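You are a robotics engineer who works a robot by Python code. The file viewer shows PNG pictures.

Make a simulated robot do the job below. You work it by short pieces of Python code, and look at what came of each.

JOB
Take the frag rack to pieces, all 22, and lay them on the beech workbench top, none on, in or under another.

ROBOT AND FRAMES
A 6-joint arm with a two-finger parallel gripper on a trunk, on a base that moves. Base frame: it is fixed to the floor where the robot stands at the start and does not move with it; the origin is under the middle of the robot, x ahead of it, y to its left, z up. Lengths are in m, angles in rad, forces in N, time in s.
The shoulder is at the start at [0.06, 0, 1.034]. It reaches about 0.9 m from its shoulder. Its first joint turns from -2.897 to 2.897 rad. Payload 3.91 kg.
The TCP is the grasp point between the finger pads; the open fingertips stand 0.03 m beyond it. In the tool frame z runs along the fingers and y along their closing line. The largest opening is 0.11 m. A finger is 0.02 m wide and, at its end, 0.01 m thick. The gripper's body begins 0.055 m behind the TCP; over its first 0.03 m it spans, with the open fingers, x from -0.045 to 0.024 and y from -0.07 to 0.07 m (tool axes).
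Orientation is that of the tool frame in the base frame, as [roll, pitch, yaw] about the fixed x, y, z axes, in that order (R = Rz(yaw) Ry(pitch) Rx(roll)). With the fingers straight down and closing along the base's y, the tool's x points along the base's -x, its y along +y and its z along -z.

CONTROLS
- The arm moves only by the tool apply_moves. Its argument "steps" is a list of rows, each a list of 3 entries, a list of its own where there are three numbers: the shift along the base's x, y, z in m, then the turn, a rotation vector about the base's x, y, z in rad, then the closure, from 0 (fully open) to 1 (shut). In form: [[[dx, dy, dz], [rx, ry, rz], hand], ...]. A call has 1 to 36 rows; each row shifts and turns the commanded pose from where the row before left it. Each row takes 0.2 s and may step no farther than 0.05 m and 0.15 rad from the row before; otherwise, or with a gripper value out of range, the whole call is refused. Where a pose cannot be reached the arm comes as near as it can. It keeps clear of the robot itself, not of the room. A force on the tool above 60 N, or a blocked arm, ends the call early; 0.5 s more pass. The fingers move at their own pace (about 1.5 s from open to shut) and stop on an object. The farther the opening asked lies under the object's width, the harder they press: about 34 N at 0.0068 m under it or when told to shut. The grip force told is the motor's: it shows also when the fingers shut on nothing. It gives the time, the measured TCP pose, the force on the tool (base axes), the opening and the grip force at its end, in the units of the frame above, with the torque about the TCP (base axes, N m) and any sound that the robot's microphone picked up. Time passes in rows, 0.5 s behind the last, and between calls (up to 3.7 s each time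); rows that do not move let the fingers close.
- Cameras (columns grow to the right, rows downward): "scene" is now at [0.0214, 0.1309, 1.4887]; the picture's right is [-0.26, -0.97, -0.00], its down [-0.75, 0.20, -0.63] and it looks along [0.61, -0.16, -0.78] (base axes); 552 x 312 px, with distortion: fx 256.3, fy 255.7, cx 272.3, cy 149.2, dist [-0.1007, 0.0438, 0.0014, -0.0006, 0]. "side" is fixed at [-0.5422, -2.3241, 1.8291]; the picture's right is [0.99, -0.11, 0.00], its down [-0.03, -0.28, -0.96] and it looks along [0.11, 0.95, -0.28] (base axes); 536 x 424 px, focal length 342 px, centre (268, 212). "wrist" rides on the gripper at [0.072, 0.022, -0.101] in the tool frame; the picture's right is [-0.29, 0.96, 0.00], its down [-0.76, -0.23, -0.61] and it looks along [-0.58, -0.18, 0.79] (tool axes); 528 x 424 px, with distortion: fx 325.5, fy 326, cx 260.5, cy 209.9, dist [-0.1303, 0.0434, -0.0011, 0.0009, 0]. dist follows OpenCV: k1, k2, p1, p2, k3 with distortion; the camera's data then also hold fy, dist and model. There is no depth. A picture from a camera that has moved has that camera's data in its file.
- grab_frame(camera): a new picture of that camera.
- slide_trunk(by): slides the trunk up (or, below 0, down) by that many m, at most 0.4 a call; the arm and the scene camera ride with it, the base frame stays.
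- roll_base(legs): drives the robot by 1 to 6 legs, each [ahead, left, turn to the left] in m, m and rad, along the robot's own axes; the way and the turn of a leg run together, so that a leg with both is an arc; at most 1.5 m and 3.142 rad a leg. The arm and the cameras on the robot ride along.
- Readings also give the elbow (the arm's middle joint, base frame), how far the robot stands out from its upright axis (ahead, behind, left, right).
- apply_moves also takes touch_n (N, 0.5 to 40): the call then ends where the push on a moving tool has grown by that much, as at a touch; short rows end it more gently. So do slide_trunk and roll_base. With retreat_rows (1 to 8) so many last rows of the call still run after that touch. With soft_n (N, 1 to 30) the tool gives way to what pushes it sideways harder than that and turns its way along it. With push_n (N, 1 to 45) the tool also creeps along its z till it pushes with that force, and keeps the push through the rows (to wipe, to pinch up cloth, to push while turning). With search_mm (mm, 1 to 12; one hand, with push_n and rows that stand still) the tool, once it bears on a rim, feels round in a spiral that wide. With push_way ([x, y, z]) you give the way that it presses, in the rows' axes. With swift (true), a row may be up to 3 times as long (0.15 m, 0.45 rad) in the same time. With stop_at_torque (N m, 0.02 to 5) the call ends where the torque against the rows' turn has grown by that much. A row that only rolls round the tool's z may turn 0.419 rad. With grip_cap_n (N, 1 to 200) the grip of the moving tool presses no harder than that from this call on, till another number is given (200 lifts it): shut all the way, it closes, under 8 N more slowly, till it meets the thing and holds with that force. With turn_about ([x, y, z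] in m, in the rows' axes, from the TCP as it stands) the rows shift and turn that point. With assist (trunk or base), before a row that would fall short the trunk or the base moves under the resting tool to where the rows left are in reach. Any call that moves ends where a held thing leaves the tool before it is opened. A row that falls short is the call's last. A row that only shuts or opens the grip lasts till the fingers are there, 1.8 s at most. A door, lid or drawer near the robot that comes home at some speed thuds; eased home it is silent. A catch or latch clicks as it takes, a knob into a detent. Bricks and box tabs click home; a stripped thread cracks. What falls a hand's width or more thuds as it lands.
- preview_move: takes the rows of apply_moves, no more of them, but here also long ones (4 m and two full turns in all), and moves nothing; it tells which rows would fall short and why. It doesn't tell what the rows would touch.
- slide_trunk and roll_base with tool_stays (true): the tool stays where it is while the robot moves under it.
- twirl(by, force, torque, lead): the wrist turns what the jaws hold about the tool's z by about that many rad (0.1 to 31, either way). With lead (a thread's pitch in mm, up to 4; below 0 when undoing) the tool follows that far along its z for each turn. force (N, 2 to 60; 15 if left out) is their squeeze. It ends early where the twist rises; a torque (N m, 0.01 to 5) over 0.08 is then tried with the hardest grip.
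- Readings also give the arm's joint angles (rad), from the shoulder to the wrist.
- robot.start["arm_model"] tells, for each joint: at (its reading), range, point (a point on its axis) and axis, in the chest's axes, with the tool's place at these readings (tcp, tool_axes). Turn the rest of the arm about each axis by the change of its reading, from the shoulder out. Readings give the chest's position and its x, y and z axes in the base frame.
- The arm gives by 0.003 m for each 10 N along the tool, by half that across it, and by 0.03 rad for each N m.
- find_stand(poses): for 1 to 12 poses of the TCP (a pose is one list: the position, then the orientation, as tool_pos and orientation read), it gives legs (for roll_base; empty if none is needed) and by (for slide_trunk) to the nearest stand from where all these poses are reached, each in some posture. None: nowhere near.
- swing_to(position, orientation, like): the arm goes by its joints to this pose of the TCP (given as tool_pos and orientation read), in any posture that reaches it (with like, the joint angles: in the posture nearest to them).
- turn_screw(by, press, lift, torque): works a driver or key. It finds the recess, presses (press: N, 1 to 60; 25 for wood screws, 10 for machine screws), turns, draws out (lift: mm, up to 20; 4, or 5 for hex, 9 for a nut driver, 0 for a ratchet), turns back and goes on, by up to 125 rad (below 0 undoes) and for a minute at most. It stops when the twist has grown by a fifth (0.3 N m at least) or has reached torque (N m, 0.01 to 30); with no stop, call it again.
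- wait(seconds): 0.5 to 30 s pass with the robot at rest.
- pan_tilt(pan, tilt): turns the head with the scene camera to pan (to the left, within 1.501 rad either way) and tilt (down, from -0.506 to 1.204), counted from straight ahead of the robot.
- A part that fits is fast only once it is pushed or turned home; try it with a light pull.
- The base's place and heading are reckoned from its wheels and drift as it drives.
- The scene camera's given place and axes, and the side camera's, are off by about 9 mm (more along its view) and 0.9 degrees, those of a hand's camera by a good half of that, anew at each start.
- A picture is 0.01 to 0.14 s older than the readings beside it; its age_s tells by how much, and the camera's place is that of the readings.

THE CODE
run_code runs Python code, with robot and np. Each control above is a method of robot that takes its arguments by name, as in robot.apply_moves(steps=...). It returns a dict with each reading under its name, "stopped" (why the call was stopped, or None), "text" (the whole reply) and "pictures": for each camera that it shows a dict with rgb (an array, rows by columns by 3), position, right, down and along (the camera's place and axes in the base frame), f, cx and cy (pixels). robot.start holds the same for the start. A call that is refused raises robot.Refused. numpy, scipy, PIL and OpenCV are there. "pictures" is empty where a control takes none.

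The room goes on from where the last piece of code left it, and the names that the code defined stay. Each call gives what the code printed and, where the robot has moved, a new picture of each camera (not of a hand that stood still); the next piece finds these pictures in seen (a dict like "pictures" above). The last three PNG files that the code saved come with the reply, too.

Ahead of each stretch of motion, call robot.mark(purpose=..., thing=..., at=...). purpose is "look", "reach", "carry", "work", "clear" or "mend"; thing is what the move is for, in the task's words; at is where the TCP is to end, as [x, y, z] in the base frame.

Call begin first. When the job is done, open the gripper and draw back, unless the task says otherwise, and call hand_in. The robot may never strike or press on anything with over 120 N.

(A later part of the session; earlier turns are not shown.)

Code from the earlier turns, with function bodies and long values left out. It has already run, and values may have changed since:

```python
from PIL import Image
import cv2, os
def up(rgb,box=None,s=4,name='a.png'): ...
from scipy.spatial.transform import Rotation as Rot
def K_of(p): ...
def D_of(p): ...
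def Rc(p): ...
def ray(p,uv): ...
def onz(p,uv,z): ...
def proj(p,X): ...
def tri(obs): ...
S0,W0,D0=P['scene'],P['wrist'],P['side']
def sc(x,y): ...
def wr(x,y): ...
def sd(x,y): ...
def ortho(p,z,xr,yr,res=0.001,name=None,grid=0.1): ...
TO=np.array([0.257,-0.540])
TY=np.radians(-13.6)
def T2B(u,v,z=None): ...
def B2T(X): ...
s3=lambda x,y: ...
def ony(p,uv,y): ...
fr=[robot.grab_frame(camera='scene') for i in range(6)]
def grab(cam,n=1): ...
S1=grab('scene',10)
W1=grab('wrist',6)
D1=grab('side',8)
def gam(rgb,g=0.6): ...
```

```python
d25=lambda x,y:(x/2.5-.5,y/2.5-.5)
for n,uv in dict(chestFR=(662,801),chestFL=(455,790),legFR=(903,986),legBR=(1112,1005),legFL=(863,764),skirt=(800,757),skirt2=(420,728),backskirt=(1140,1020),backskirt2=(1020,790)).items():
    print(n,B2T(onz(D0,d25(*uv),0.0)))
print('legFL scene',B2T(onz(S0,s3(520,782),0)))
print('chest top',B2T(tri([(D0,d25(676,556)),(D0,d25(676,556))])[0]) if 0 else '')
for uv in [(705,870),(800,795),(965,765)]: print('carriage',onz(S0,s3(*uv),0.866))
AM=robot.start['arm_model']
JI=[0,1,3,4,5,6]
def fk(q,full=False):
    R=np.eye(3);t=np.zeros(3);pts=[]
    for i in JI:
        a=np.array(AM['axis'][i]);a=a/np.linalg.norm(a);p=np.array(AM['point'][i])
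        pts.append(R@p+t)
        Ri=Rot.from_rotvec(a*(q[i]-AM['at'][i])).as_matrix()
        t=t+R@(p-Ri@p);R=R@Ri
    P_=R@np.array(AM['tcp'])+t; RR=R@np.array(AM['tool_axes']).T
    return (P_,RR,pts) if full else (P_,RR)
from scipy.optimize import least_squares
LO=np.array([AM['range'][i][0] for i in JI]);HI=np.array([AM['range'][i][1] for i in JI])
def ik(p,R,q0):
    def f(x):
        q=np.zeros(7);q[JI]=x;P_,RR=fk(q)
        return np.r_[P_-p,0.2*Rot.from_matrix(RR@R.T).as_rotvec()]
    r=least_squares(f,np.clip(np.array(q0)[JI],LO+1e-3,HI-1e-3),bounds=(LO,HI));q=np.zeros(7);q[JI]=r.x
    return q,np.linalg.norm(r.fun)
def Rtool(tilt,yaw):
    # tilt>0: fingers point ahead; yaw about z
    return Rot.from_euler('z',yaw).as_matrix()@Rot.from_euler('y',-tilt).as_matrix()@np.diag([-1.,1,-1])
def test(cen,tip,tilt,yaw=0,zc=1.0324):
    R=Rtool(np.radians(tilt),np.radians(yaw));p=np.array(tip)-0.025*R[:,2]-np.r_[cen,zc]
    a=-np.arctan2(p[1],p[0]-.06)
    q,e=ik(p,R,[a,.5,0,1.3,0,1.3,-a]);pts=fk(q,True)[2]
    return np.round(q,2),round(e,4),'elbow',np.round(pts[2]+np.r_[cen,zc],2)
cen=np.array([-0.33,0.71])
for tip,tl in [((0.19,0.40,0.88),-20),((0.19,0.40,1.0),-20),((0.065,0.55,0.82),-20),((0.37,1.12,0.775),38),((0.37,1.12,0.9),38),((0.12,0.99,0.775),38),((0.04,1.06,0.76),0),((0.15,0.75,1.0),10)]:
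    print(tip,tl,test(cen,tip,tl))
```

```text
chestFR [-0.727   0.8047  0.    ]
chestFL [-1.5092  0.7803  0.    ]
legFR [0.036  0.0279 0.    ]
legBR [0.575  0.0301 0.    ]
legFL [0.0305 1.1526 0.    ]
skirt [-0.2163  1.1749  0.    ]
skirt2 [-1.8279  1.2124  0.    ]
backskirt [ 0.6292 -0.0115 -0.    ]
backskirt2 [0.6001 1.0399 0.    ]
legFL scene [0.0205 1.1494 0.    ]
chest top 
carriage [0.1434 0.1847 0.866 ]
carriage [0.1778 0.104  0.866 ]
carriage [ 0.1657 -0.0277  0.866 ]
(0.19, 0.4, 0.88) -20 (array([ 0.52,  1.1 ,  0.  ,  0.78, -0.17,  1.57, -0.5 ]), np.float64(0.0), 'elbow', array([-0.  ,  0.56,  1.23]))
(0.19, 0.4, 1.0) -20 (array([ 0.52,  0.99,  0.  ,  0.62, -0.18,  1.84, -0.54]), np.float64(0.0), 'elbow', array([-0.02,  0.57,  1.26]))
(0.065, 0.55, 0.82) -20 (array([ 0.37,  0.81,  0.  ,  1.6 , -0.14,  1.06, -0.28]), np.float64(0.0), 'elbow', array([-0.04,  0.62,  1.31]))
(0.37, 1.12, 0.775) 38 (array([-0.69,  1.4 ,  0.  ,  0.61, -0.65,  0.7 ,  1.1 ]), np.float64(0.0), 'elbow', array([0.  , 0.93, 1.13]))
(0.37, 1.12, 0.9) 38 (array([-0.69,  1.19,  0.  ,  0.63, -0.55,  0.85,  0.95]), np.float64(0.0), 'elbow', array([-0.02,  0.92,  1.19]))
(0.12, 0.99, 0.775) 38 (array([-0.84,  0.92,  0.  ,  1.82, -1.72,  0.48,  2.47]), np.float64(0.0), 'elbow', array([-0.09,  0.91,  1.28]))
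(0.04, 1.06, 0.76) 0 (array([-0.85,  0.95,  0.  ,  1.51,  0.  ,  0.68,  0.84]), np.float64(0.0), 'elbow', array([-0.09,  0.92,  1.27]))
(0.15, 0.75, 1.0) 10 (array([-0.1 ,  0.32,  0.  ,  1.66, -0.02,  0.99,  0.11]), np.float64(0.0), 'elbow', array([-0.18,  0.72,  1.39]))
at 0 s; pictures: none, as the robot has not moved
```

```python
cen=np.array([-0.33,0.71]); c=T2B(*cen); print(c)
robot.mark(purpose='reach',thing='frag rack',at=[0.2805+c[0],-0.3418+c[1],1.085])
r=robot.roll_base(legs=[[float(c[0]),float(c[1]),0.0]])
print(r['text'])
LAST=r
```

```text
[0.1032 0.2277]
t: 1.9
tool_pos: [0.3816, -0.1132, 1.0839]
orientation: [3.14, 0.001, 3.137]
ft_force: [-0.2, -0.7, -0.5]
ft_torque: [0.03, 0.01, 0.02]
grip_width: 0.1101
finger_force: 0.0
joint angles: [0.998, 0.314, 0.0, 1.466, 0.0, 1.36, -0.998]
elbow: [0.2082, 0.1596, 1.3887]
trunk travel left (down, up): [-0.474, 0.116]
robot x, y, heading: [0.107, 0.2261, -0.003]
stands out: [0.334, 0.296, 0.296, 0.412]
chest position: [0.1022, 0.2297, 1.0342]
chest axes: [[1.0, -0.0032, 0.0], [0.0032, 1.0, 0.0007], [0.0, -0.0007, 1.0]]
head pan, tilt: [-0.26, 0.892]
at 2 s; pictures: scene, wrist, side
```

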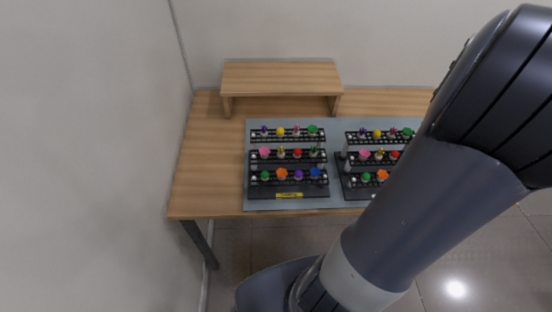

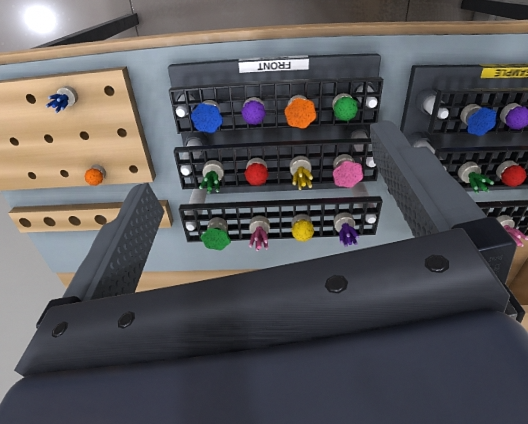

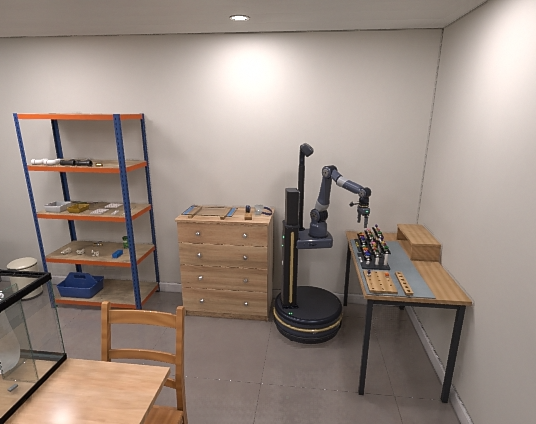

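```python
S2=grab('scene',8); W2=grab('wrist',8); D2=grab('side',4); R2=r
print({k:v for k,v in W2.items() if k!='rgb'})
up(gam(W2['rgb']),(155,45,400,260),6,'a.png')
up(np.ascontiguousarray(gam(W2['rgb'])[::-1,::-1]),(0,290,150,400),8,'b.png')
up(S2['rgb'],(150,50,430,230),5,'c.png')
```

```text
{'position': array([ 0.3081, -0.0916,  1.1854]), 'right': array([0.2924, 0.9563, 0.0008]), 'down': array([ 0.7606, -0.2331,  0.606 ]), 'along': array([ 0.5796, -0.1767, -0.7955]), 'f': 325.5, 'cx': 260.5, 'cy': 209.9, 'fy': 326.0, 'dist': array([-0.1303,  0.0434, -0.0011,  0.0009,  0.    ]), 'model': 'radial', 'age_s': 0.02}
at 2 s; pictures: a.png, b.png, c.png
```

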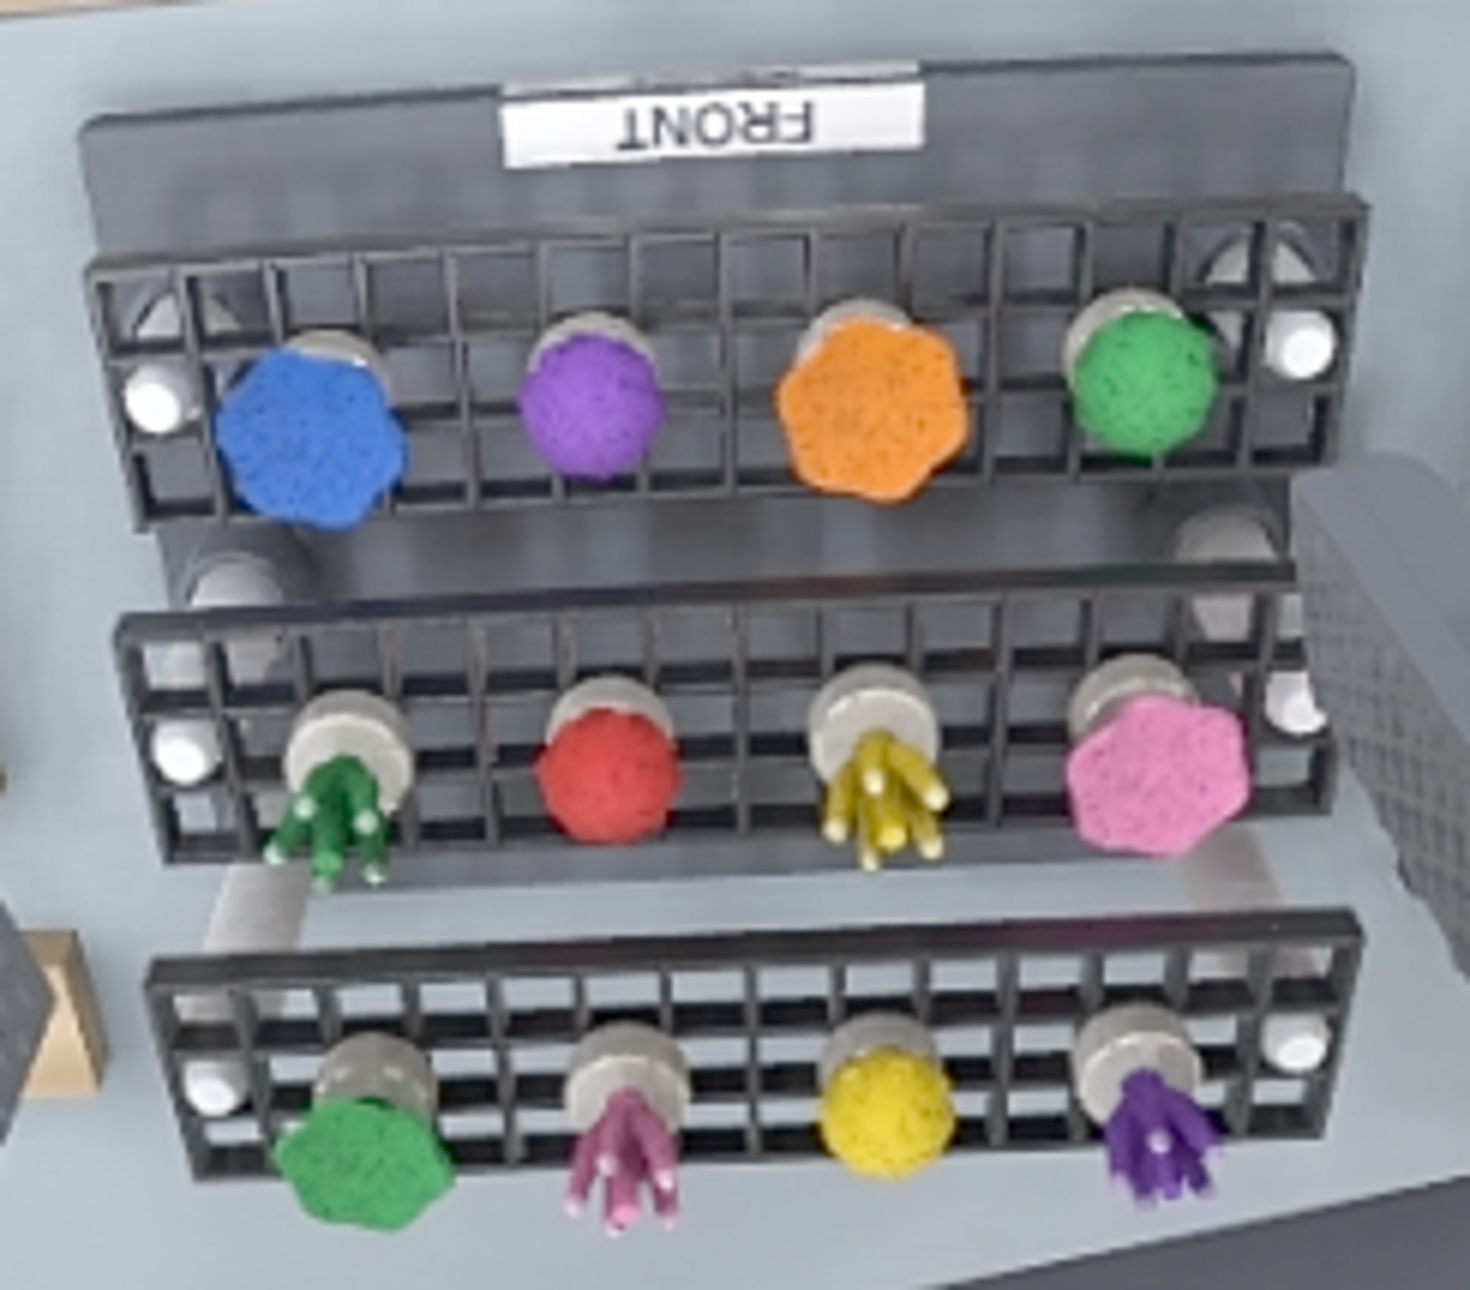

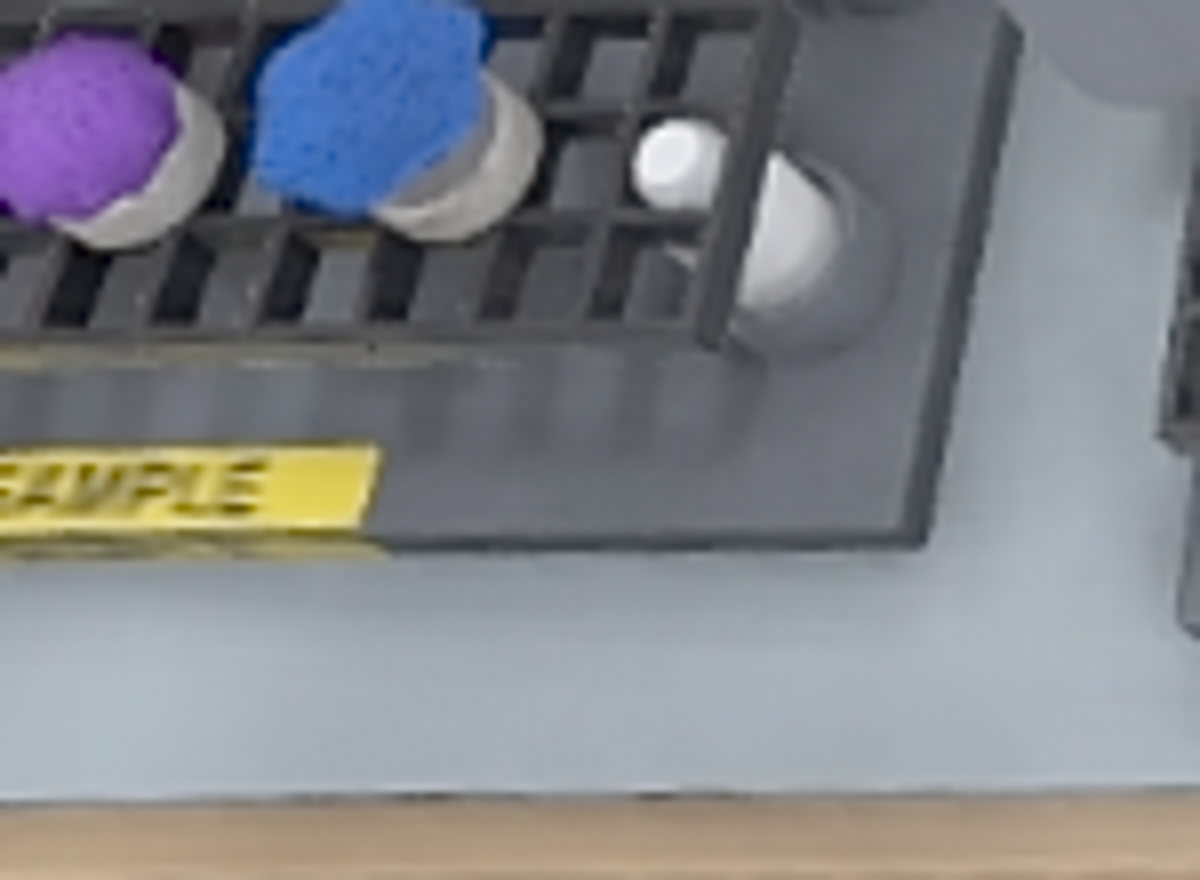

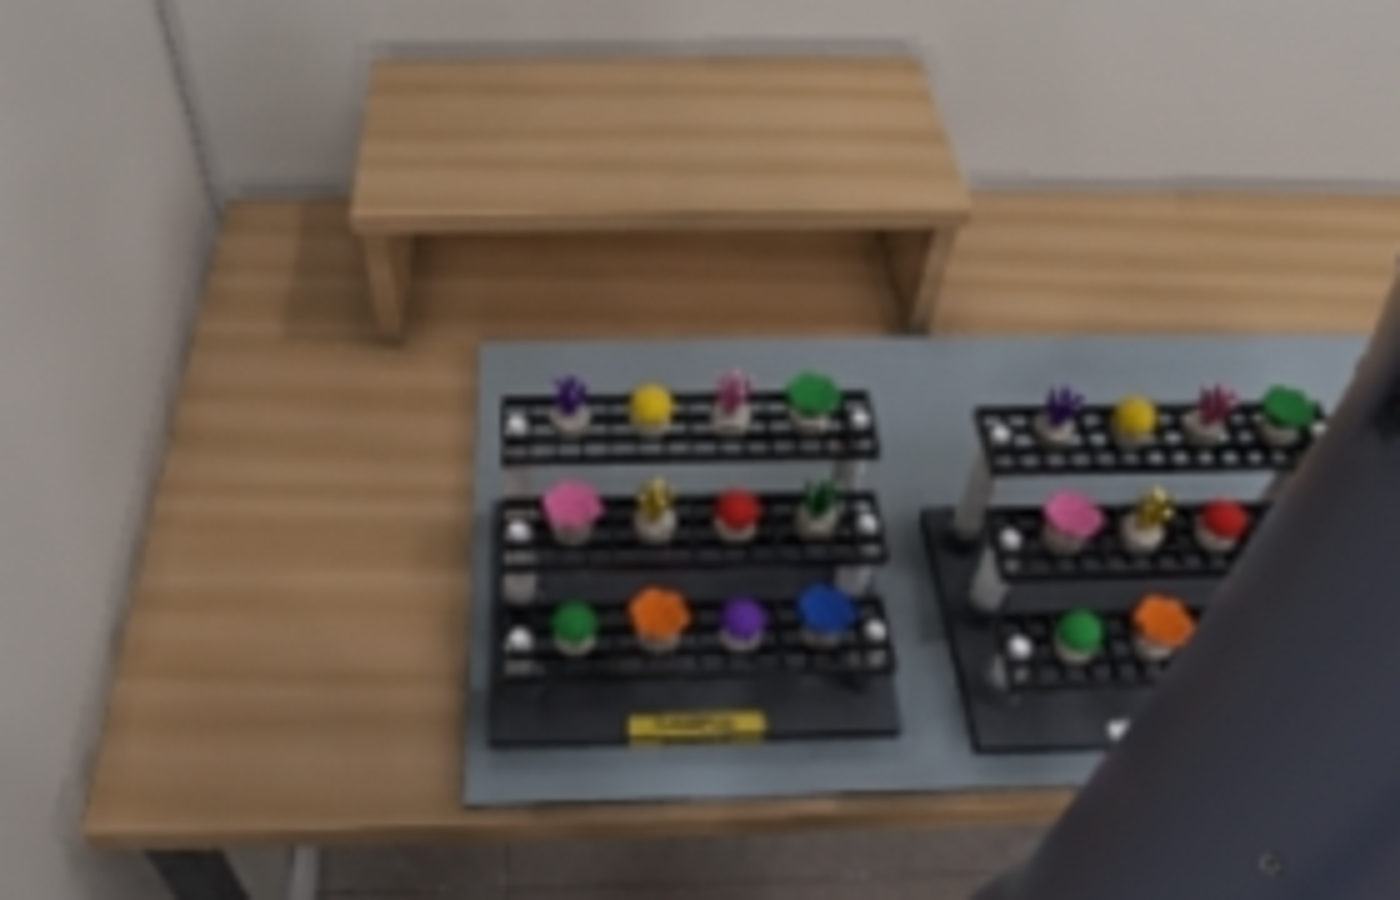

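```python
def pose(r): return np.array(r['tool_pos']),Rot.from_euler('xyz',r['orientation']).as_matrix()
def cam_in_tool(p,r):
    t,R=pose(r); return R.T@(np.array(p['position'])-t), Rc(p)@R
for p_,r_ in [(W0,robot.start),(W2,R2)]:
    a,b=cam_in_tool(p_,r_);print(a,b.ravel())
ct,cR=cam_in_tool(W2,R2)
Wt=dict(W2);Wt['position']=np.array([0.072,0.022,-0.101]);Wt['right'],Wt['down'],Wt['along']=cR
def draw(p,pts=(),box=None,s=4,name='a.png',lines=(),g=0.7,rot=False):
    im=Image.fromarray(gam(p['rgb'],g))
    if box is None: box=(0,0,im.width,im.height)
    im=np.array(im.crop(box).resize((int((box[2]-box[0])*s),int((box[3]-box[1])*s)),Image.BICUBIC))
    f=lambda uv:(int(round((uv[0]+.5-box[0])*s)),int(round((uv[1]+.5-box[1])*s)))
    for X in pts: cv2.drawMarker(im,f(proj(p,X)),(255,0,0),cv2.MARKER_CROSS,9,1)
    for L in lines:
        uv=proj(p,L); cv2.polylines(im,[np.array([f(a) for a in uv])],False,(255,40,40),1,cv2.LINE_AA)
    if rot: im=np.ascontiguousarray(im[::-1,::-1])
    if name: Image.fromarray(im).save(name)
    return im
def fl(w):
    L=[]
    for s in(-1,1):
        L.append([(-.01,s*w/2,-.03),(-.01,s*w/2,.03),(.01,s*w/2,.03),(.01,s*w/2,-.03)])
        L.append([(-.01,s*w/2,.03),(-.01,s*(w/2+.01),.03),(.01,s*(w/2+.01),.03),(.01,s*w/2,.03)])
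    return L
draw(Wt,box=(40,170,200,330),s=6,lines=fl(.11),name='a.png',g=.5)
draw(Wt,box=(350,105,510,265),s=6,lines=fl(.11),name='b.png',g=.5)
```

```text
[ 0.0726  0.0212 -0.0998] [-0.2896  0.9571  0.0002 -0.7606 -0.23   -0.6071 -0.581  -0.176   0.7946]
[ 0.0735  0.0214 -0.1015] [-0.2881  0.9576  0.0011 -0.7623 -0.2286 -0.6056 -0.5797 -0.1752  0.7958]
at 2 s; pictures: a.png, b.png
```

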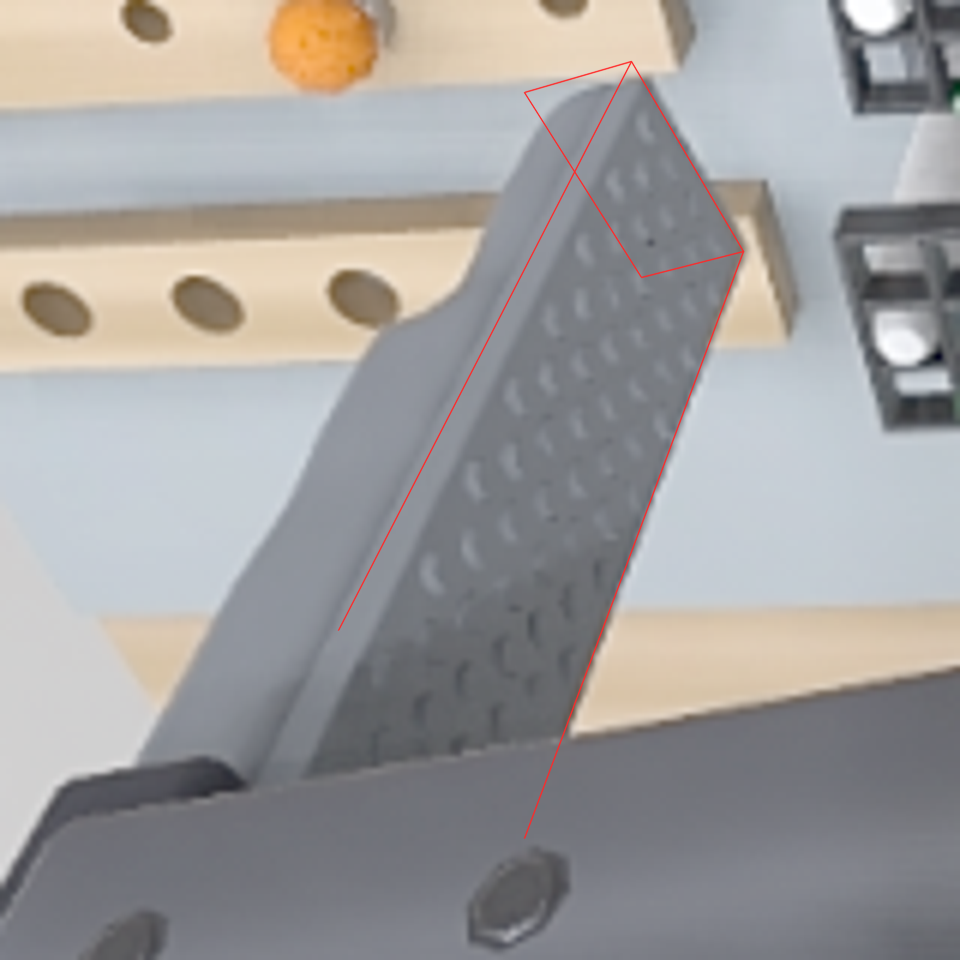

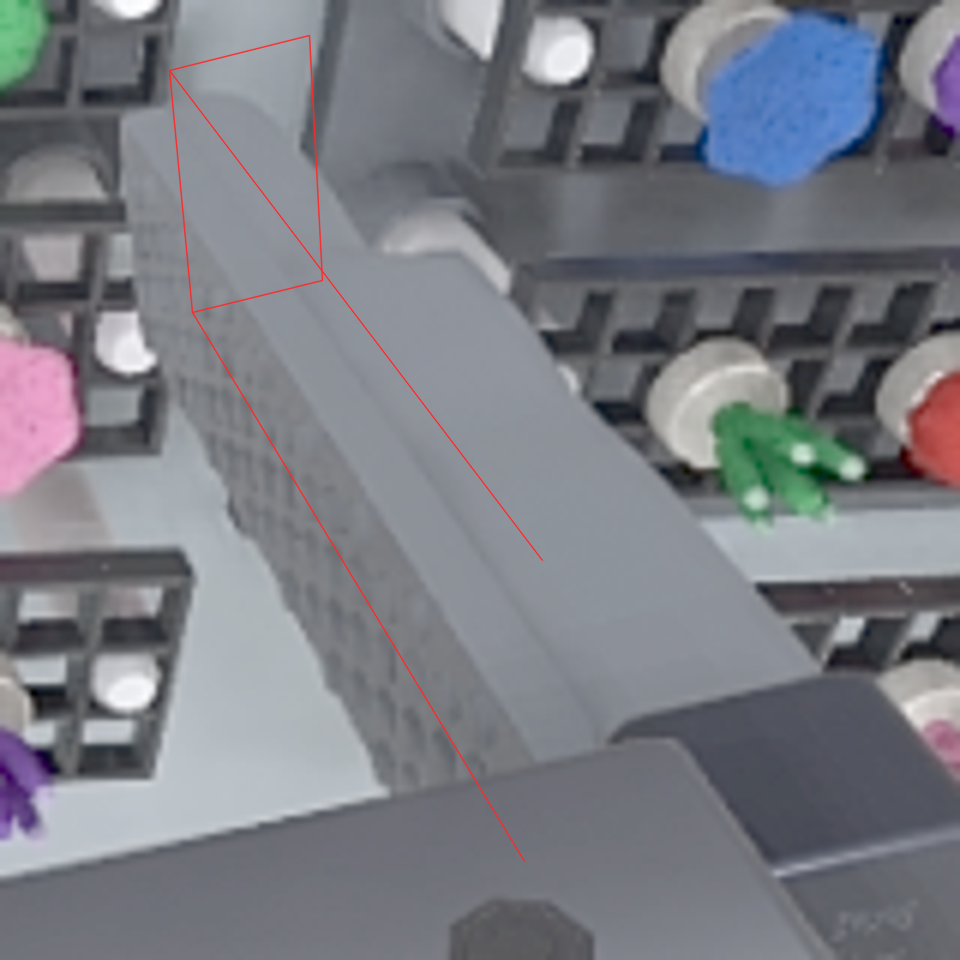

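```python
def z_(box,s): return lambda x,y:(box[0]+x/s-.5,box[1]+y/s-.5)
a=z_((155,45),6); b=z_((340,70),6); c8=z_((165,105),8); c5=z_((150,50),5)
# rack points: ('peg',row,side) side -1 right,+1 left ; ('cor',row,side,far) ; ('base',side,far)
OBS=[]  # (view, key, uv, weight)
VIEWS={'W1':(W1,'w',0),'W2':(W2,'w',1),'S1':(S1,'s',0),'S2':(S2,'s',1)}
def add(v,f,d,w=1.):
    for k,xy in d.items(): OBS.append((v,k,np.array(f(*xy)),w))
add('W2',a,{('peg',0,-1):(157,403),('peg',0,1):(1302,347),('peg',1,-1):(185,752),('peg',2,-1):(214,1088),('peg',2,1):(1295,1043),
 ('cor',0,-1,-1):(85,270),('cor',0,1,-1):(1369,204),('cor',0,-1,1):(135,530),('cor',1,-1,-1):(113,634),('cor',1,-1,1):(163,863),('cor',1,1,1):(1331,811),
 ('cor',2,-1,-1):(146,985),('cor',2,1,-1):(1365,931),('cor',2,-1,1):(191,1180),('cor',2,1,1):(1325,1135),('base',-1,-1):(80,130),('base',1,-1):(1355,68),
 ('f','purpleball'):(591,405),('f','yellowball'):(887,1112),('f','redball'):(609,775),('f','greenball'):(1144,383)})
add('W1',b,{('peg',1,-1):(289,752),('cor',1,-1,1):(220,846),('base',-1,-1):(148,140),('base',-1,1):(62,850),('f','purpleball'):(726,444),('cor',2,-1,-1):(255,965)})
add('S1',c8,{('peg',0,1):(865,507),('peg',0,-1):(1414,492),('peg',1,1):(859,340),('peg',1,-1):(1402,329),('peg',2,1):(856,175),('peg',2,-1):(1387,168),
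  ('f','purpleball'):(1213,475),('f','yellowball'):(1067,148),('f','redball'):(1202,309),('f','greenball'):(953,485),('base',1,1):(802,304)},0.7)
add('S2',c5,{('peg',0,1):(1020,646),('peg',1,1):(1010,538),('peg',2,1):(1001,432),('f','yellowball'):(1135,415),('f','greenball'):(1081,632),('base',1,1):(921,511)},0.7)
fa=z_((40,170),6);fb=z_((350,105),6)
FING=[((+1,-.055),fa(648,78)),((-1,-.055),fa(744,251)),((+1,.055),fb(120,116))]
PR=dict(x0=(0.51,.05),y0=(-0.11,.05),yaw=(TY,.1),p=(.0172,.003),d=(.063,.01),z0=(.82,.03),dz=(.03,.01),hp=(.003,.004),rib=(.002,.001),zb=(.765,.02),bw=(.13,.01),bf=(-.1,.02),bb=(.09,.02),fw=(.0095,.0007),ft=(.03,.0007))
for n in ['w','s']:
    for i in range(3):
        PR[n+'t%d'%i]=(0,.003 if n=='w' else .006); PR[n+'r%d'%i]=(0,.006 if n=='w' else .01)
for st_ in (0,2,3):
  for i in range(3): PR['dr%d_%d'%(st_,i)]=(0,.005 if i<2 else .006)
def corr(p,kind,m,stand=1):
    q=dict(p);R=Rc(p)
    pos=np.array(p['position'])+R.T@np.array([m[kind+'t%d'%i] for i in range(3)])
    R=Rot.from_rotvec([m[kind+'r%d'%i] for i in range(3)]).as_matrix()@R
    if stand!=1:
        Rz=Rot.from_euler('z',m['dr%d_2'%stand]).as_matrix();pos=Rz@pos+[m['dr%d_0'%stand],m['dr%d_1'%stand],0];R=R@Rz.T
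    q['position']=pos;q['right'],q['down'],q['along']=R;return q
def rk(m,x,y,z):
    c,s=np.cos(m['yaw']),np.sin(m['yaw']);return np.array([m['x0']+c*x-s*y,m['y0']+s*x+c*y,z])
def point(m,k):
    if k[0]=='peg': return rk(m,(k[1]-1)*m['d'],k[2]*6.5*m['p'],m['z0']+k[1]*m['dz']+m['hp'])
    if k[0]=='cor': return rk(m,(k[1]-1)*m['d']+k[3]*(1.5*m['p']+m['rib']/2),k[2]*(7*m['p']+m['rib']/2),m['z0']+k[1]*m['dz'])
    if k[0]=='grid': return rk(m,(k[1]-1)*m['d']+k[3]*m['p'],k[2]*m['p'],m['z0']+k[1]*m['dz'])
    if k[0]=='base': return rk(m,m['bb'] if k[2]>0 else m['bf'],k[1]*m['bw'],m['zb'])
    if k[0]=='f': return np.array([m[k[1]+c] for c in 'xyz'])
def BA(verbose=True):
    pr=dict(PR)
    for k in {o[1] for o in OBS if o[1][0]=='f'}:
        X,_=tri([(VIEWS[o[0]][0],o[2]) for o in OBS if o[1]==k])
        for c,x in zip('xyz',X): pr[k[1]+c]=(x,1.)
    for v in VIEWS:
        for i in range(3): pr['n'+v+str(i)]=(0,.0006)
    keys=list(pr);x0=np.array([pr[k][0] for k in keys]);sg=np.array([pr[k][1] for k in keys])
    def res(x,show=False):
        m=dict(zip(keys,x0+x*sg));out=[x]
        for v,(p,kind,stand) in VIEWS.items():
            q=corr(p,kind,m,stand);q['position']=q['position']+[m['n'+v+str(i)] for i in range(3)]
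            o=[o for o in OBS if o[0]==v]
            if not o: continue
            e=proj(q,[point(m,k[1]) for k in o]).reshape(-1,2)-np.array([k[2] for k in o])
            out.append((e*np.array([k[3] for k in o])[:,None]/0.5).ravel())
            if show: print(v,'rms',np.sqrt((e**2).mean()).round(2),[(k[1],ee.round(1)) for k,ee in zip(o,e) if abs(ee).max()>1.2])
        q=corr(Wt,'w',m)
        e=proj(q,[(k[0]*m['fw'],k[1],m['ft']) for k,_ in FING])-np.array([u for _,u in FING]);out.append(e.ravel()/1.0)
        if show: print('fing',e.round(1).ravel())
        return np.concatenate(out)
    s=least_squares(res,np.zeros(len(keys)),loss='soft_l1',f_scale=2.)
    if verbose: res(s.x,True)
    cov=np.linalg.inv(s.jac.T@s.jac);sd_=np.sqrt(np.diag(cov))*sg
    m=dict(zip(keys,x0+s.x*sg))
    if verbose: print({k:(round(float(m[k]),4),round(float(e),4)) for k,e in zip(keys,sd_) if k[0]!='n' and k[:3] not in('dr2','dr3')})
    return m
M=BA()
```

```text
W1 rms 0.3 []
W2 rms 0.26 []
S1 rms 0.2 []
S2 rms 0.26 []
fing [-0.5  0.2  0.1 -0.1  0.3 -0.1]
{'x0': (0.4913, 0.0026), 'y0': (-0.1247, 0.0013), 'yaw': (-0.2382, 0.0045), 'p': (0.017, 0.0002), 'd': (0.0613, 0.0008), 'z0': (0.8233, 0.0045), 'dz': (0.0302, 0.0007), 'hp': (0.0014, 0.0005), 'rib': (0.002, 0.0004), 'zb': (0.7703, 0.0051), 'bw': (0.1315, 0.0015), 'bf': (-0.1019, 0.0014), 'bb': (0.0907, 0.002), 'fw': (0.0094, 0.0003), 'ft': (0.0302, 0.0007), 'wt0': (0.0016, 0.0007), 'wr0': (-0.0022, 0.0051), 'wt1': (-0.0005, 0.0009), 'wr1': (0.0005, 0.0041), 'wt2': (-0.0063, 0.001), 'wr2': (0.0058, 0.0038), 'st0': (0.0019, 0.0053), 'sr0': (-0.0, 0.0058), 'st1': (0.0002, 0.0047), 'sr1': (-0.0138, 0.0065), 'st2': (-0.0007, 0.0049), 'sr2': (-0.001, 0.0055), 'dr0_0': (-0.0038, 0.0018), 'dr0_1': (-0.0004, 0.0028), 'dr0_2': (-0.0041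, 0.0039), 'redballx': (0.4871, 0.0061), 'redbally': (-0.1504, 0.0024), 'redballz': (0.8677, 0.0105), 'greenballx': (0.4501, 0.0026), 'greenbally': (-0.036, 0.0014), 'greenballz': (0.8402, 0.0052), 'yellowballx': (0.5567, 0.0048), 'yellowbally': (-0.1145, 0.0014), 'yellowballz': (0.9007, 0.0055), 'purpleballx': (0.4254, 0.0021), 'purplebally': (-0.1351, 0.0013), 'purpleballz': (0.8414, 0.0044)}
at 2 s; pictures: none, as the robot has not moved
```

```python
S2c=corr(S2,'s',M);S1c=corr(S1,'s',M,0);W2c=corr(W2,'w',M);W1c=corr(W1,'w',M,0)
ZT=0.759
pts={n:onz(S2c,c5(*uv),ZT) for n,uv in dict(fl=(84,830),bl=(226,200),matfl=(465,802),matbl=(481,343),legL=(385,343),legR=(925,336),back=(1300,193),matback=(1300,339),front=(1000,811),s_fl=(489,748),s_fr=(898,737)).items()}
pts.update({n:onz(S1c,s3(*uv),ZT) for n,uv in dict(fl1=(288,605),br1=(1163,247),matbr1=(1200,327),legR1=(828,326)).items()})
pts['fr_w']=onz(W1c,wr(264,207),ZT);pts['matfr_w']=onz(W1c,wr(266,226),ZT)
for n,X in pts.items(): print(n,B2T(X))
for k in [('base',-1,-1),('base',1,1),('peg',0,-1),('peg',2,1)]: print(k,B2T(point(M,k)))
def orthoT(p,z,ur,vr,res=0.001,name=None,grid=0.05,marks=()):
    us=np.arange(ur[1],ur[0],-res); vs=np.arange(vr[1],vr[0],-res)
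    U,V=np.meshgrid(us,vs,indexing='ij');c,s=np.cos(TY),np.sin(TY)
    pts=np.c_[TO[0]+c*U.ravel()-s*V.ravel(),TO[1]+s*U.ravel()+c*V.ravel(),np.full(U.size,z)]
    Xc=(pts-np.array(p['position']))@Rc(p).T
    xn=Xc[:,0]/Xc[:,2];yn=Xc[:,1]/Xc[:,2];r2=xn*xn+yn*yn
    k1,k2,p1,p2,k3=D_of(p);K=K_of(p);f=1+k1*r2+k2*r2*r2
    u=K[0,0]*(xn*f+2*p1*xn*yn+p2*(r2+2*xn*xn))+K[0,2]; v=K[1,1]*(yn*f+p1*(r2+2*yn*yn)+2*p2*xn*yn)+K[1,2]
    u[Xc[:,2]<0.01]=-10
    im=cv2.remap(gam(p['rgb'],.75),u.reshape(U.shape).astype('f4'),v.reshape(U.shape).astype('f4'),cv2.INTER_CUBIC)
    if grid:
        ov=im.copy()
        for x in np.arange(np.ceil(ur[0]/grid)*grid,ur[1],grid):
            r=int(round((ur[1]-x)/res));cv2.line(ov,(0,r),(im.shape[1],r),(0,255,255),1)
            for I in(im,ov):cv2.putText(I,'%.2f'%x,(2,r-2),0,0.4,(255,0,0),1)
        for y in np.arange(np.ceil(vr[0]/grid)*grid,vr[1],grid):
            c_=int(round((vr[1]-y)/res));cv2.line(ov,(c_,0),(c_,im.shape[0]),(0,255,255),1)
            for I in(im,ov):cv2.putText(I,'%.2f'%y,(c_+2,12),0,0.4,(255,0,0),1)
        im=cv2.addWeighted(im,0.75,ov,0.25,0)
    for (a_,b_) in marks: cv2.drawMarker(im,(int(round((vr[1]-b_)/res)),int(round((ur[1]-a_)/res))),(255,0,0),cv2.MARKER_CROSS,9,1)
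    if name: Image.fromarray(im).save(name)
    return im
orthoT(S2c,ZT,(-0.05,0.68),(0.3,1.28),0.001,'a.png')
# finger side profile on the plane x=+0.0094 in the tool frame
Wtc=corr(Wt,'w',M)
def onx(p,uv,x):
    d=ray(p,uv)[0];o=np.array(p['position']);return o+d*(x-o[0])/d[0]
for uv in [fb(120,116),fb(225,95),fb(275,120),fb(365,252),fb(465,255),fb(600,430),fb(825,675),fb(610,745),fb(680,740)]: print(onx(Wtc,uv,.0094))
```

```text
fl [-0.0059  1.1477  0.759 ]
bl [0.6081 1.1552 0.759 ]
matfl [0.0081 0.9138 0.759 ]
matbl [0.4123 0.9155 0.759 ]
legL [0.4148 0.9938 0.759 ]
legR [0.4121 0.5502 0.759 ]
back [0.6038 0.1455 0.759 ]
matback [0.4047 0.2254 0.759 ]
front [-0.0098  0.5825  0.759 ]
s_fl [0.0451 0.8998 0.759 ]
s_fr [0.0442 0.6379 0.759 ]
fl1 [-0.0013  1.1444  0.759 ]
br1 [ 0.603  -0.0077  0.759 ]
matbr1 [0.4112 0.001  0.759 ]
legR1 [0.4205 0.543  0.759 ]
fr_w [-0.0046 -0.0132  0.759 ]
matfr_w [ 0.0054 -0.0153  0.759 ]
('base', -1, -1) [0.028  0.3273 0.7703]
('base', 1, 1) [0.2209 0.5902 0.7703]
('peg', 0, -1) [0.0687 0.3481 0.8247]
('peg', 2, 1) [0.1914 0.5694 0.8851]
[0.0094 0.0548 0.0301]
[0.0094 0.0624 0.0292]
[0.0094 0.0642 0.0235]
[0.0094 0.0631 0.0032]
[0.0094 0.0682 0.0001]
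[ 0.0094  0.0673 -0.02  ]
[ 0.0094  0.068  -0.0411]
[ 0.0094  0.0577 -0.0424]
[ 0.0094  0.0605 -0.043 ]
at 2 s; pictures: a.png
```

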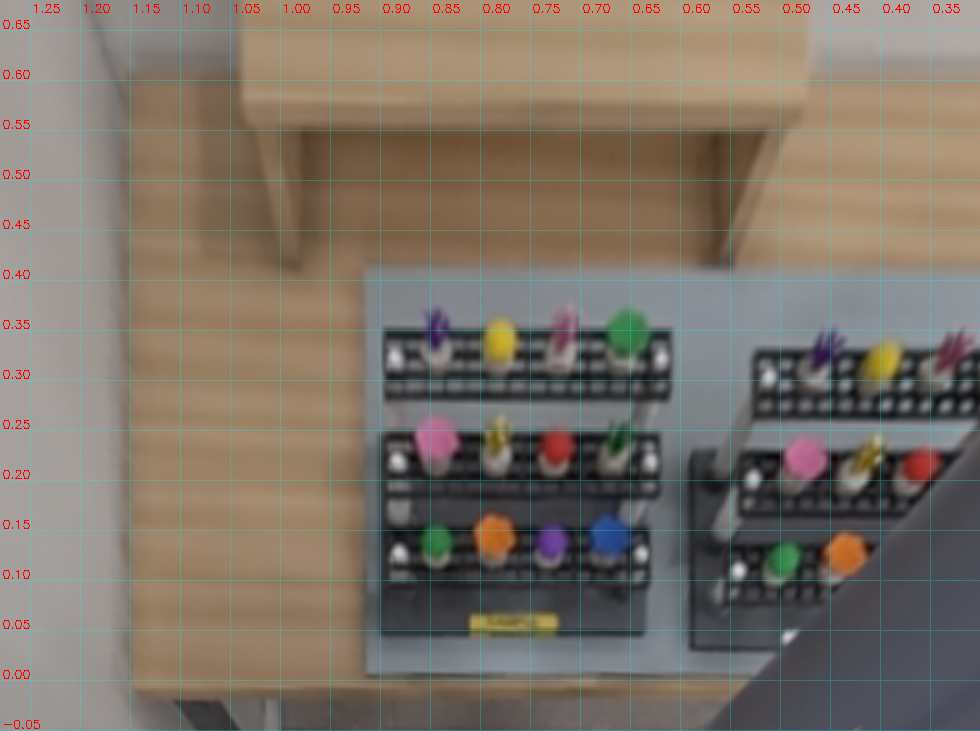

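```python
ANG=3.0
def plan(p0,R0,g0,wps,acc=0.018):
    """wps: dicts p,R,(g opening m),(v max m/row),(b blend m). returns absolute samples"""
    V=[np.r_[p0,0,0,0,g0]];vs=[];bs=[];Rl=R0
    for w in wps:
        Rl=w.get('R',Rl)
        V.append(np.r_[w['p'],Rot.from_matrix(Rl@R0.T).as_rotvec()/ANG,w.get('g',V[-1][6])]);vs.append(w.get('v',0.045));bs.append(w.get('b',0.04))
    V=np.array(V);nrm=lambda d:np.maximum(np.linalg.norm(d[...,:3],axis=-1),np.linalg.norm(d[...,3:6],axis=-1))
    L=np.maximum(nrm(np.diff(V,axis=0)),1e-6);n=len(L)
    pts=[V[0]];vm=[vs[0]];cur=V[0]
    for i in range(n):
        if i<n-1:
            b0=min(bs[i],L[i]*(0.5 if i>0 else .9));b1=min(bs[i],L[i+1]*(0.5 if i<n-2 else .9))
            A=V[i+1]+(V[i]-V[i+1])*b0/L[i];B=V[i+1]+(V[i+2]-V[i+1])*b1/L[i+1]
        else: A=V[i+1]
        for t in np.linspace(0,1,60)[1:]: pts.append(cur+(A-cur)*t);vm.append(vs[i])
        cur=A
        if i<n-1:
            for t in np.linspace(0,1,40)[1:]: pts.append((1-t)**2*A+2*t*(1-t)*V[i+1]+t*t*B);vm.append(vs[i]*(1-t)+vs[i+1]*t)
            cur=B
    pts=np.array(pts);vm=np.array(vm);ds=np.maximum(nrm(np.diff(pts,axis=0)),1e-9)
    vm[0]=min(vm[0],.004);vm[-1]=min(vm[-1],.003)
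    for i in range(1,len(vm)): vm[i]=min(vm[i],np.sqrt(vm[i-1]**2+2*acc*ds[i-1]))
    for i in range(len(vm)-2,-1,-1): vm[i]=min(vm[i],np.sqrt(vm[i+1]**2+2*acc*.7*ds[i]))
    T=np.r_[0,np.cumsum(ds/((vm[1:]+vm[:-1])/2))];N=max(1,int(np.ceil(T[-1])))
    ts=np.linspace(0,T[-1],N+1)[1:]
    S=np.array([np.interp(ts,T,pts[:,k]) for k in range(7)]).T
    return [(s[:3],Rot.from_rotvec(s[3:6]*ANG).as_matrix()@R0,s[6]) for s in S]
def to_rows(p0,R0,S):
    rows=[]
    for p,R,g in S:
        rows.append([[float(x) for x in p-p0],[float(x) for x in Rot.from_matrix(R@R0.T).as_rotvec()],float(np.clip(1-g/0.11,0,1))]);p0,R0=p,R
    return rows
class St: pass
C=St();C.p,C.R=pose(R2);C.R=Rot.from_euler('z',-0.0035).as_matrix()@np.diag([-1.,1,-1]);C.p=np.array([0.3814,-0.1133,1.0842]);C.g=0.11;C.r=R2
def brief(r,tag=''):
    t,R=pose(r)
    print(tag,'t',r['t'],'stop:',r['stopped'],'| T',B2T(t),'err mm',((t-C.p)*1000).round(1),'rot',Rot.from_matrix(R@C.R.T).as_rotvec().round(3),'F',r['ft_force'],'Tq',r['ft_torque'],'w',r['grip_width'],'ff',r['finger_force'])
    extra=[l for l in r['text'].split('\n') if l.split(':')[0] not in ('t','tool_pos','orientation','ft_force','ft_torque','grip_width','finger_force','joint angles','elbow','trunk travel left (down, up)','robot x, y, heading','stands out','chest position','chest axes','head pan, tilt')]
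    if extra: print('   ',extra)
def run(S,tag='',**kw):
    rows=to_rows(C.p,C.R,S); assert len(rows)<=36,len(rows)
    r=robot.apply_moves(steps=rows,**kw);C.r=r
    C.p,C.R,C.g=S[-1]
    if r['stopped']: 
        brief(r,tag);C.p,C.R=pose(r)
    else: brief(r,tag)
    return r
def go(wps,tag='',dry=False,**kw):
    S=plan(C.p,C.R,C.g,wps)
    if dry:
        print(len(S),robot.preview_move(steps=to_rows(C.p,C.R,S))['text']);return S
    return run(S,tag,**kw)
def grip(g,n=1,tag='grip',**kw): return run([(C.p,C.R,g)]*n,tag,**kw)
RP=Rtool(np.radians(-20),M['yaw'])
def fragpos(row,col): return rk(M,(row-1)*M['d'],(4.5-3*col)*M['p'],M['z0']+row*M['dz'])   # col 0 = left
tip=fragpos(2,0)+[0,0,0.006]; tcp=tip-0.03*RP[:,2]
h1=tcp+[0,0,0.105]
print(tcp,h1)
wp=[dict(p=(C.p+h1)/2+[0,0,.02],R=Rtool(np.radians(-10),M['yaw']/2),g=.07,b=.1),dict(p=h1,R=RP,g=.04)]
go(wp,dry=True)
robot.mark(purpose='reach',thing='purple frag, top shelf',at=[float(x) for x in tcp])
r=go(wp)
W3=grab('wrist',6);R3=r
draw(corr(W3,'w',M),pts=[point(M,('grid',rw,i,j)) for rw in range(3) for i in range(-7,8) for j in(-1.5,1.5)],s=3,name='a.png')
```

```text
[ 0.5789 -0.0671  0.9179] [ 0.5789 -0.0671  1.0229]
8 every row is in reach
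 t 4.7 stop: None | T [0.2027 0.5354 1.0233] err mm [ 1.  -0.2  0.4] rot [-0.001  0.002  0.001] F [0.3, 0.2, 0.5] Tq [-0.02, 0.0, -0.03] w 0.0403 ff 0.0
    ["joints allow a turn about the tool's z of: [3.316, -2.618]"]
at 5 s; pictures: scene, wrist, side, a.png
```

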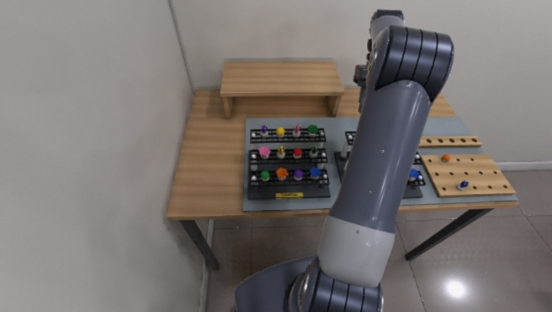

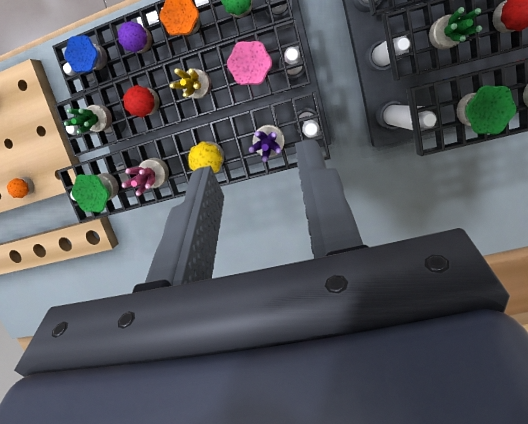

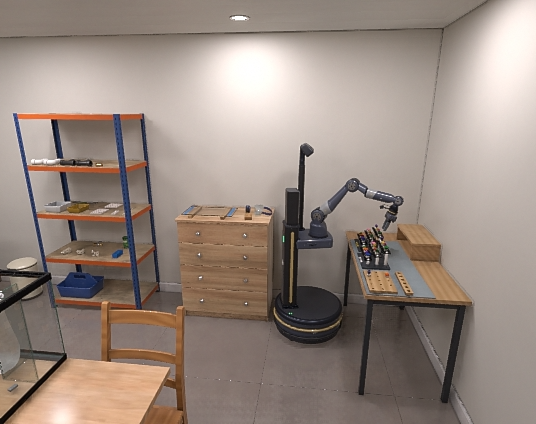

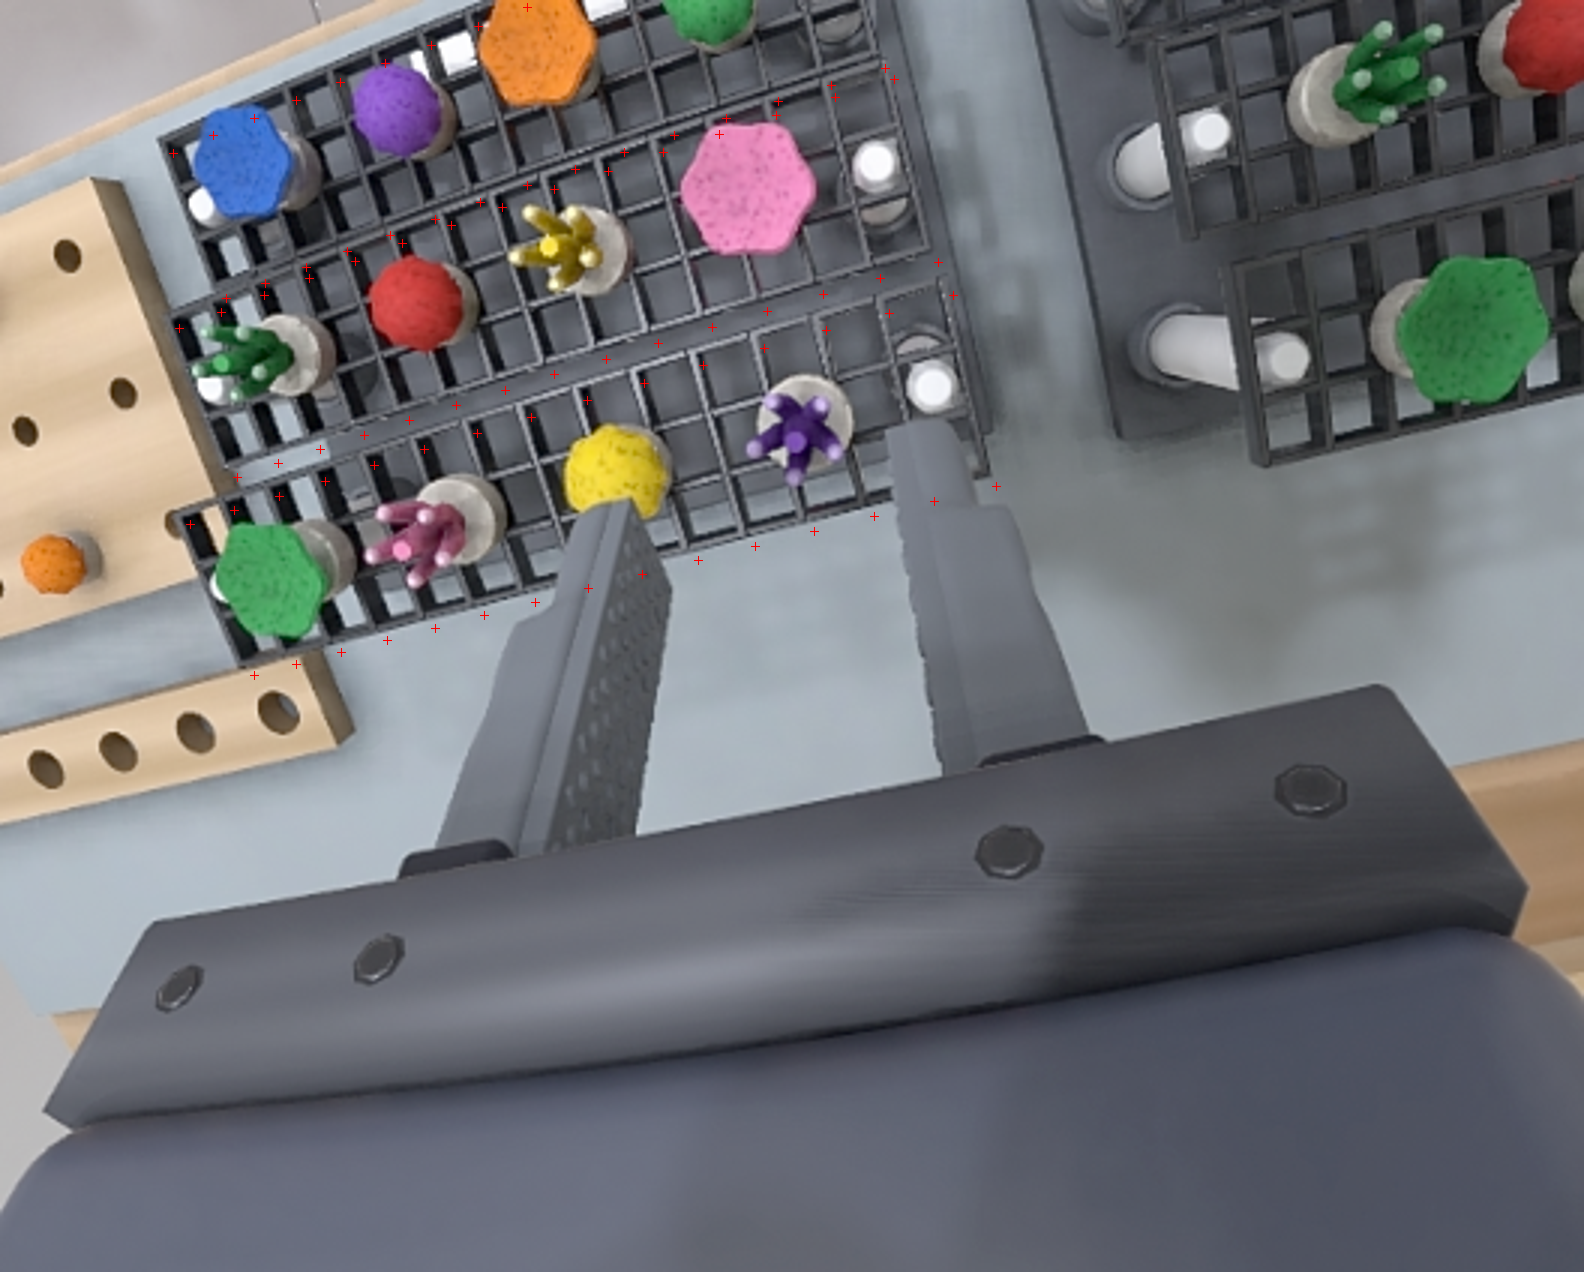

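```python
S3=grab('scene',6)
draw(W3,box=(40,20,220,240),s=6,name='a.png',g=.6)
draw(W3,box=(180,0,400,220),s=6,name='b.png',g=.6)
```

```text
at 5 s; pictures: a.png, b.png
```

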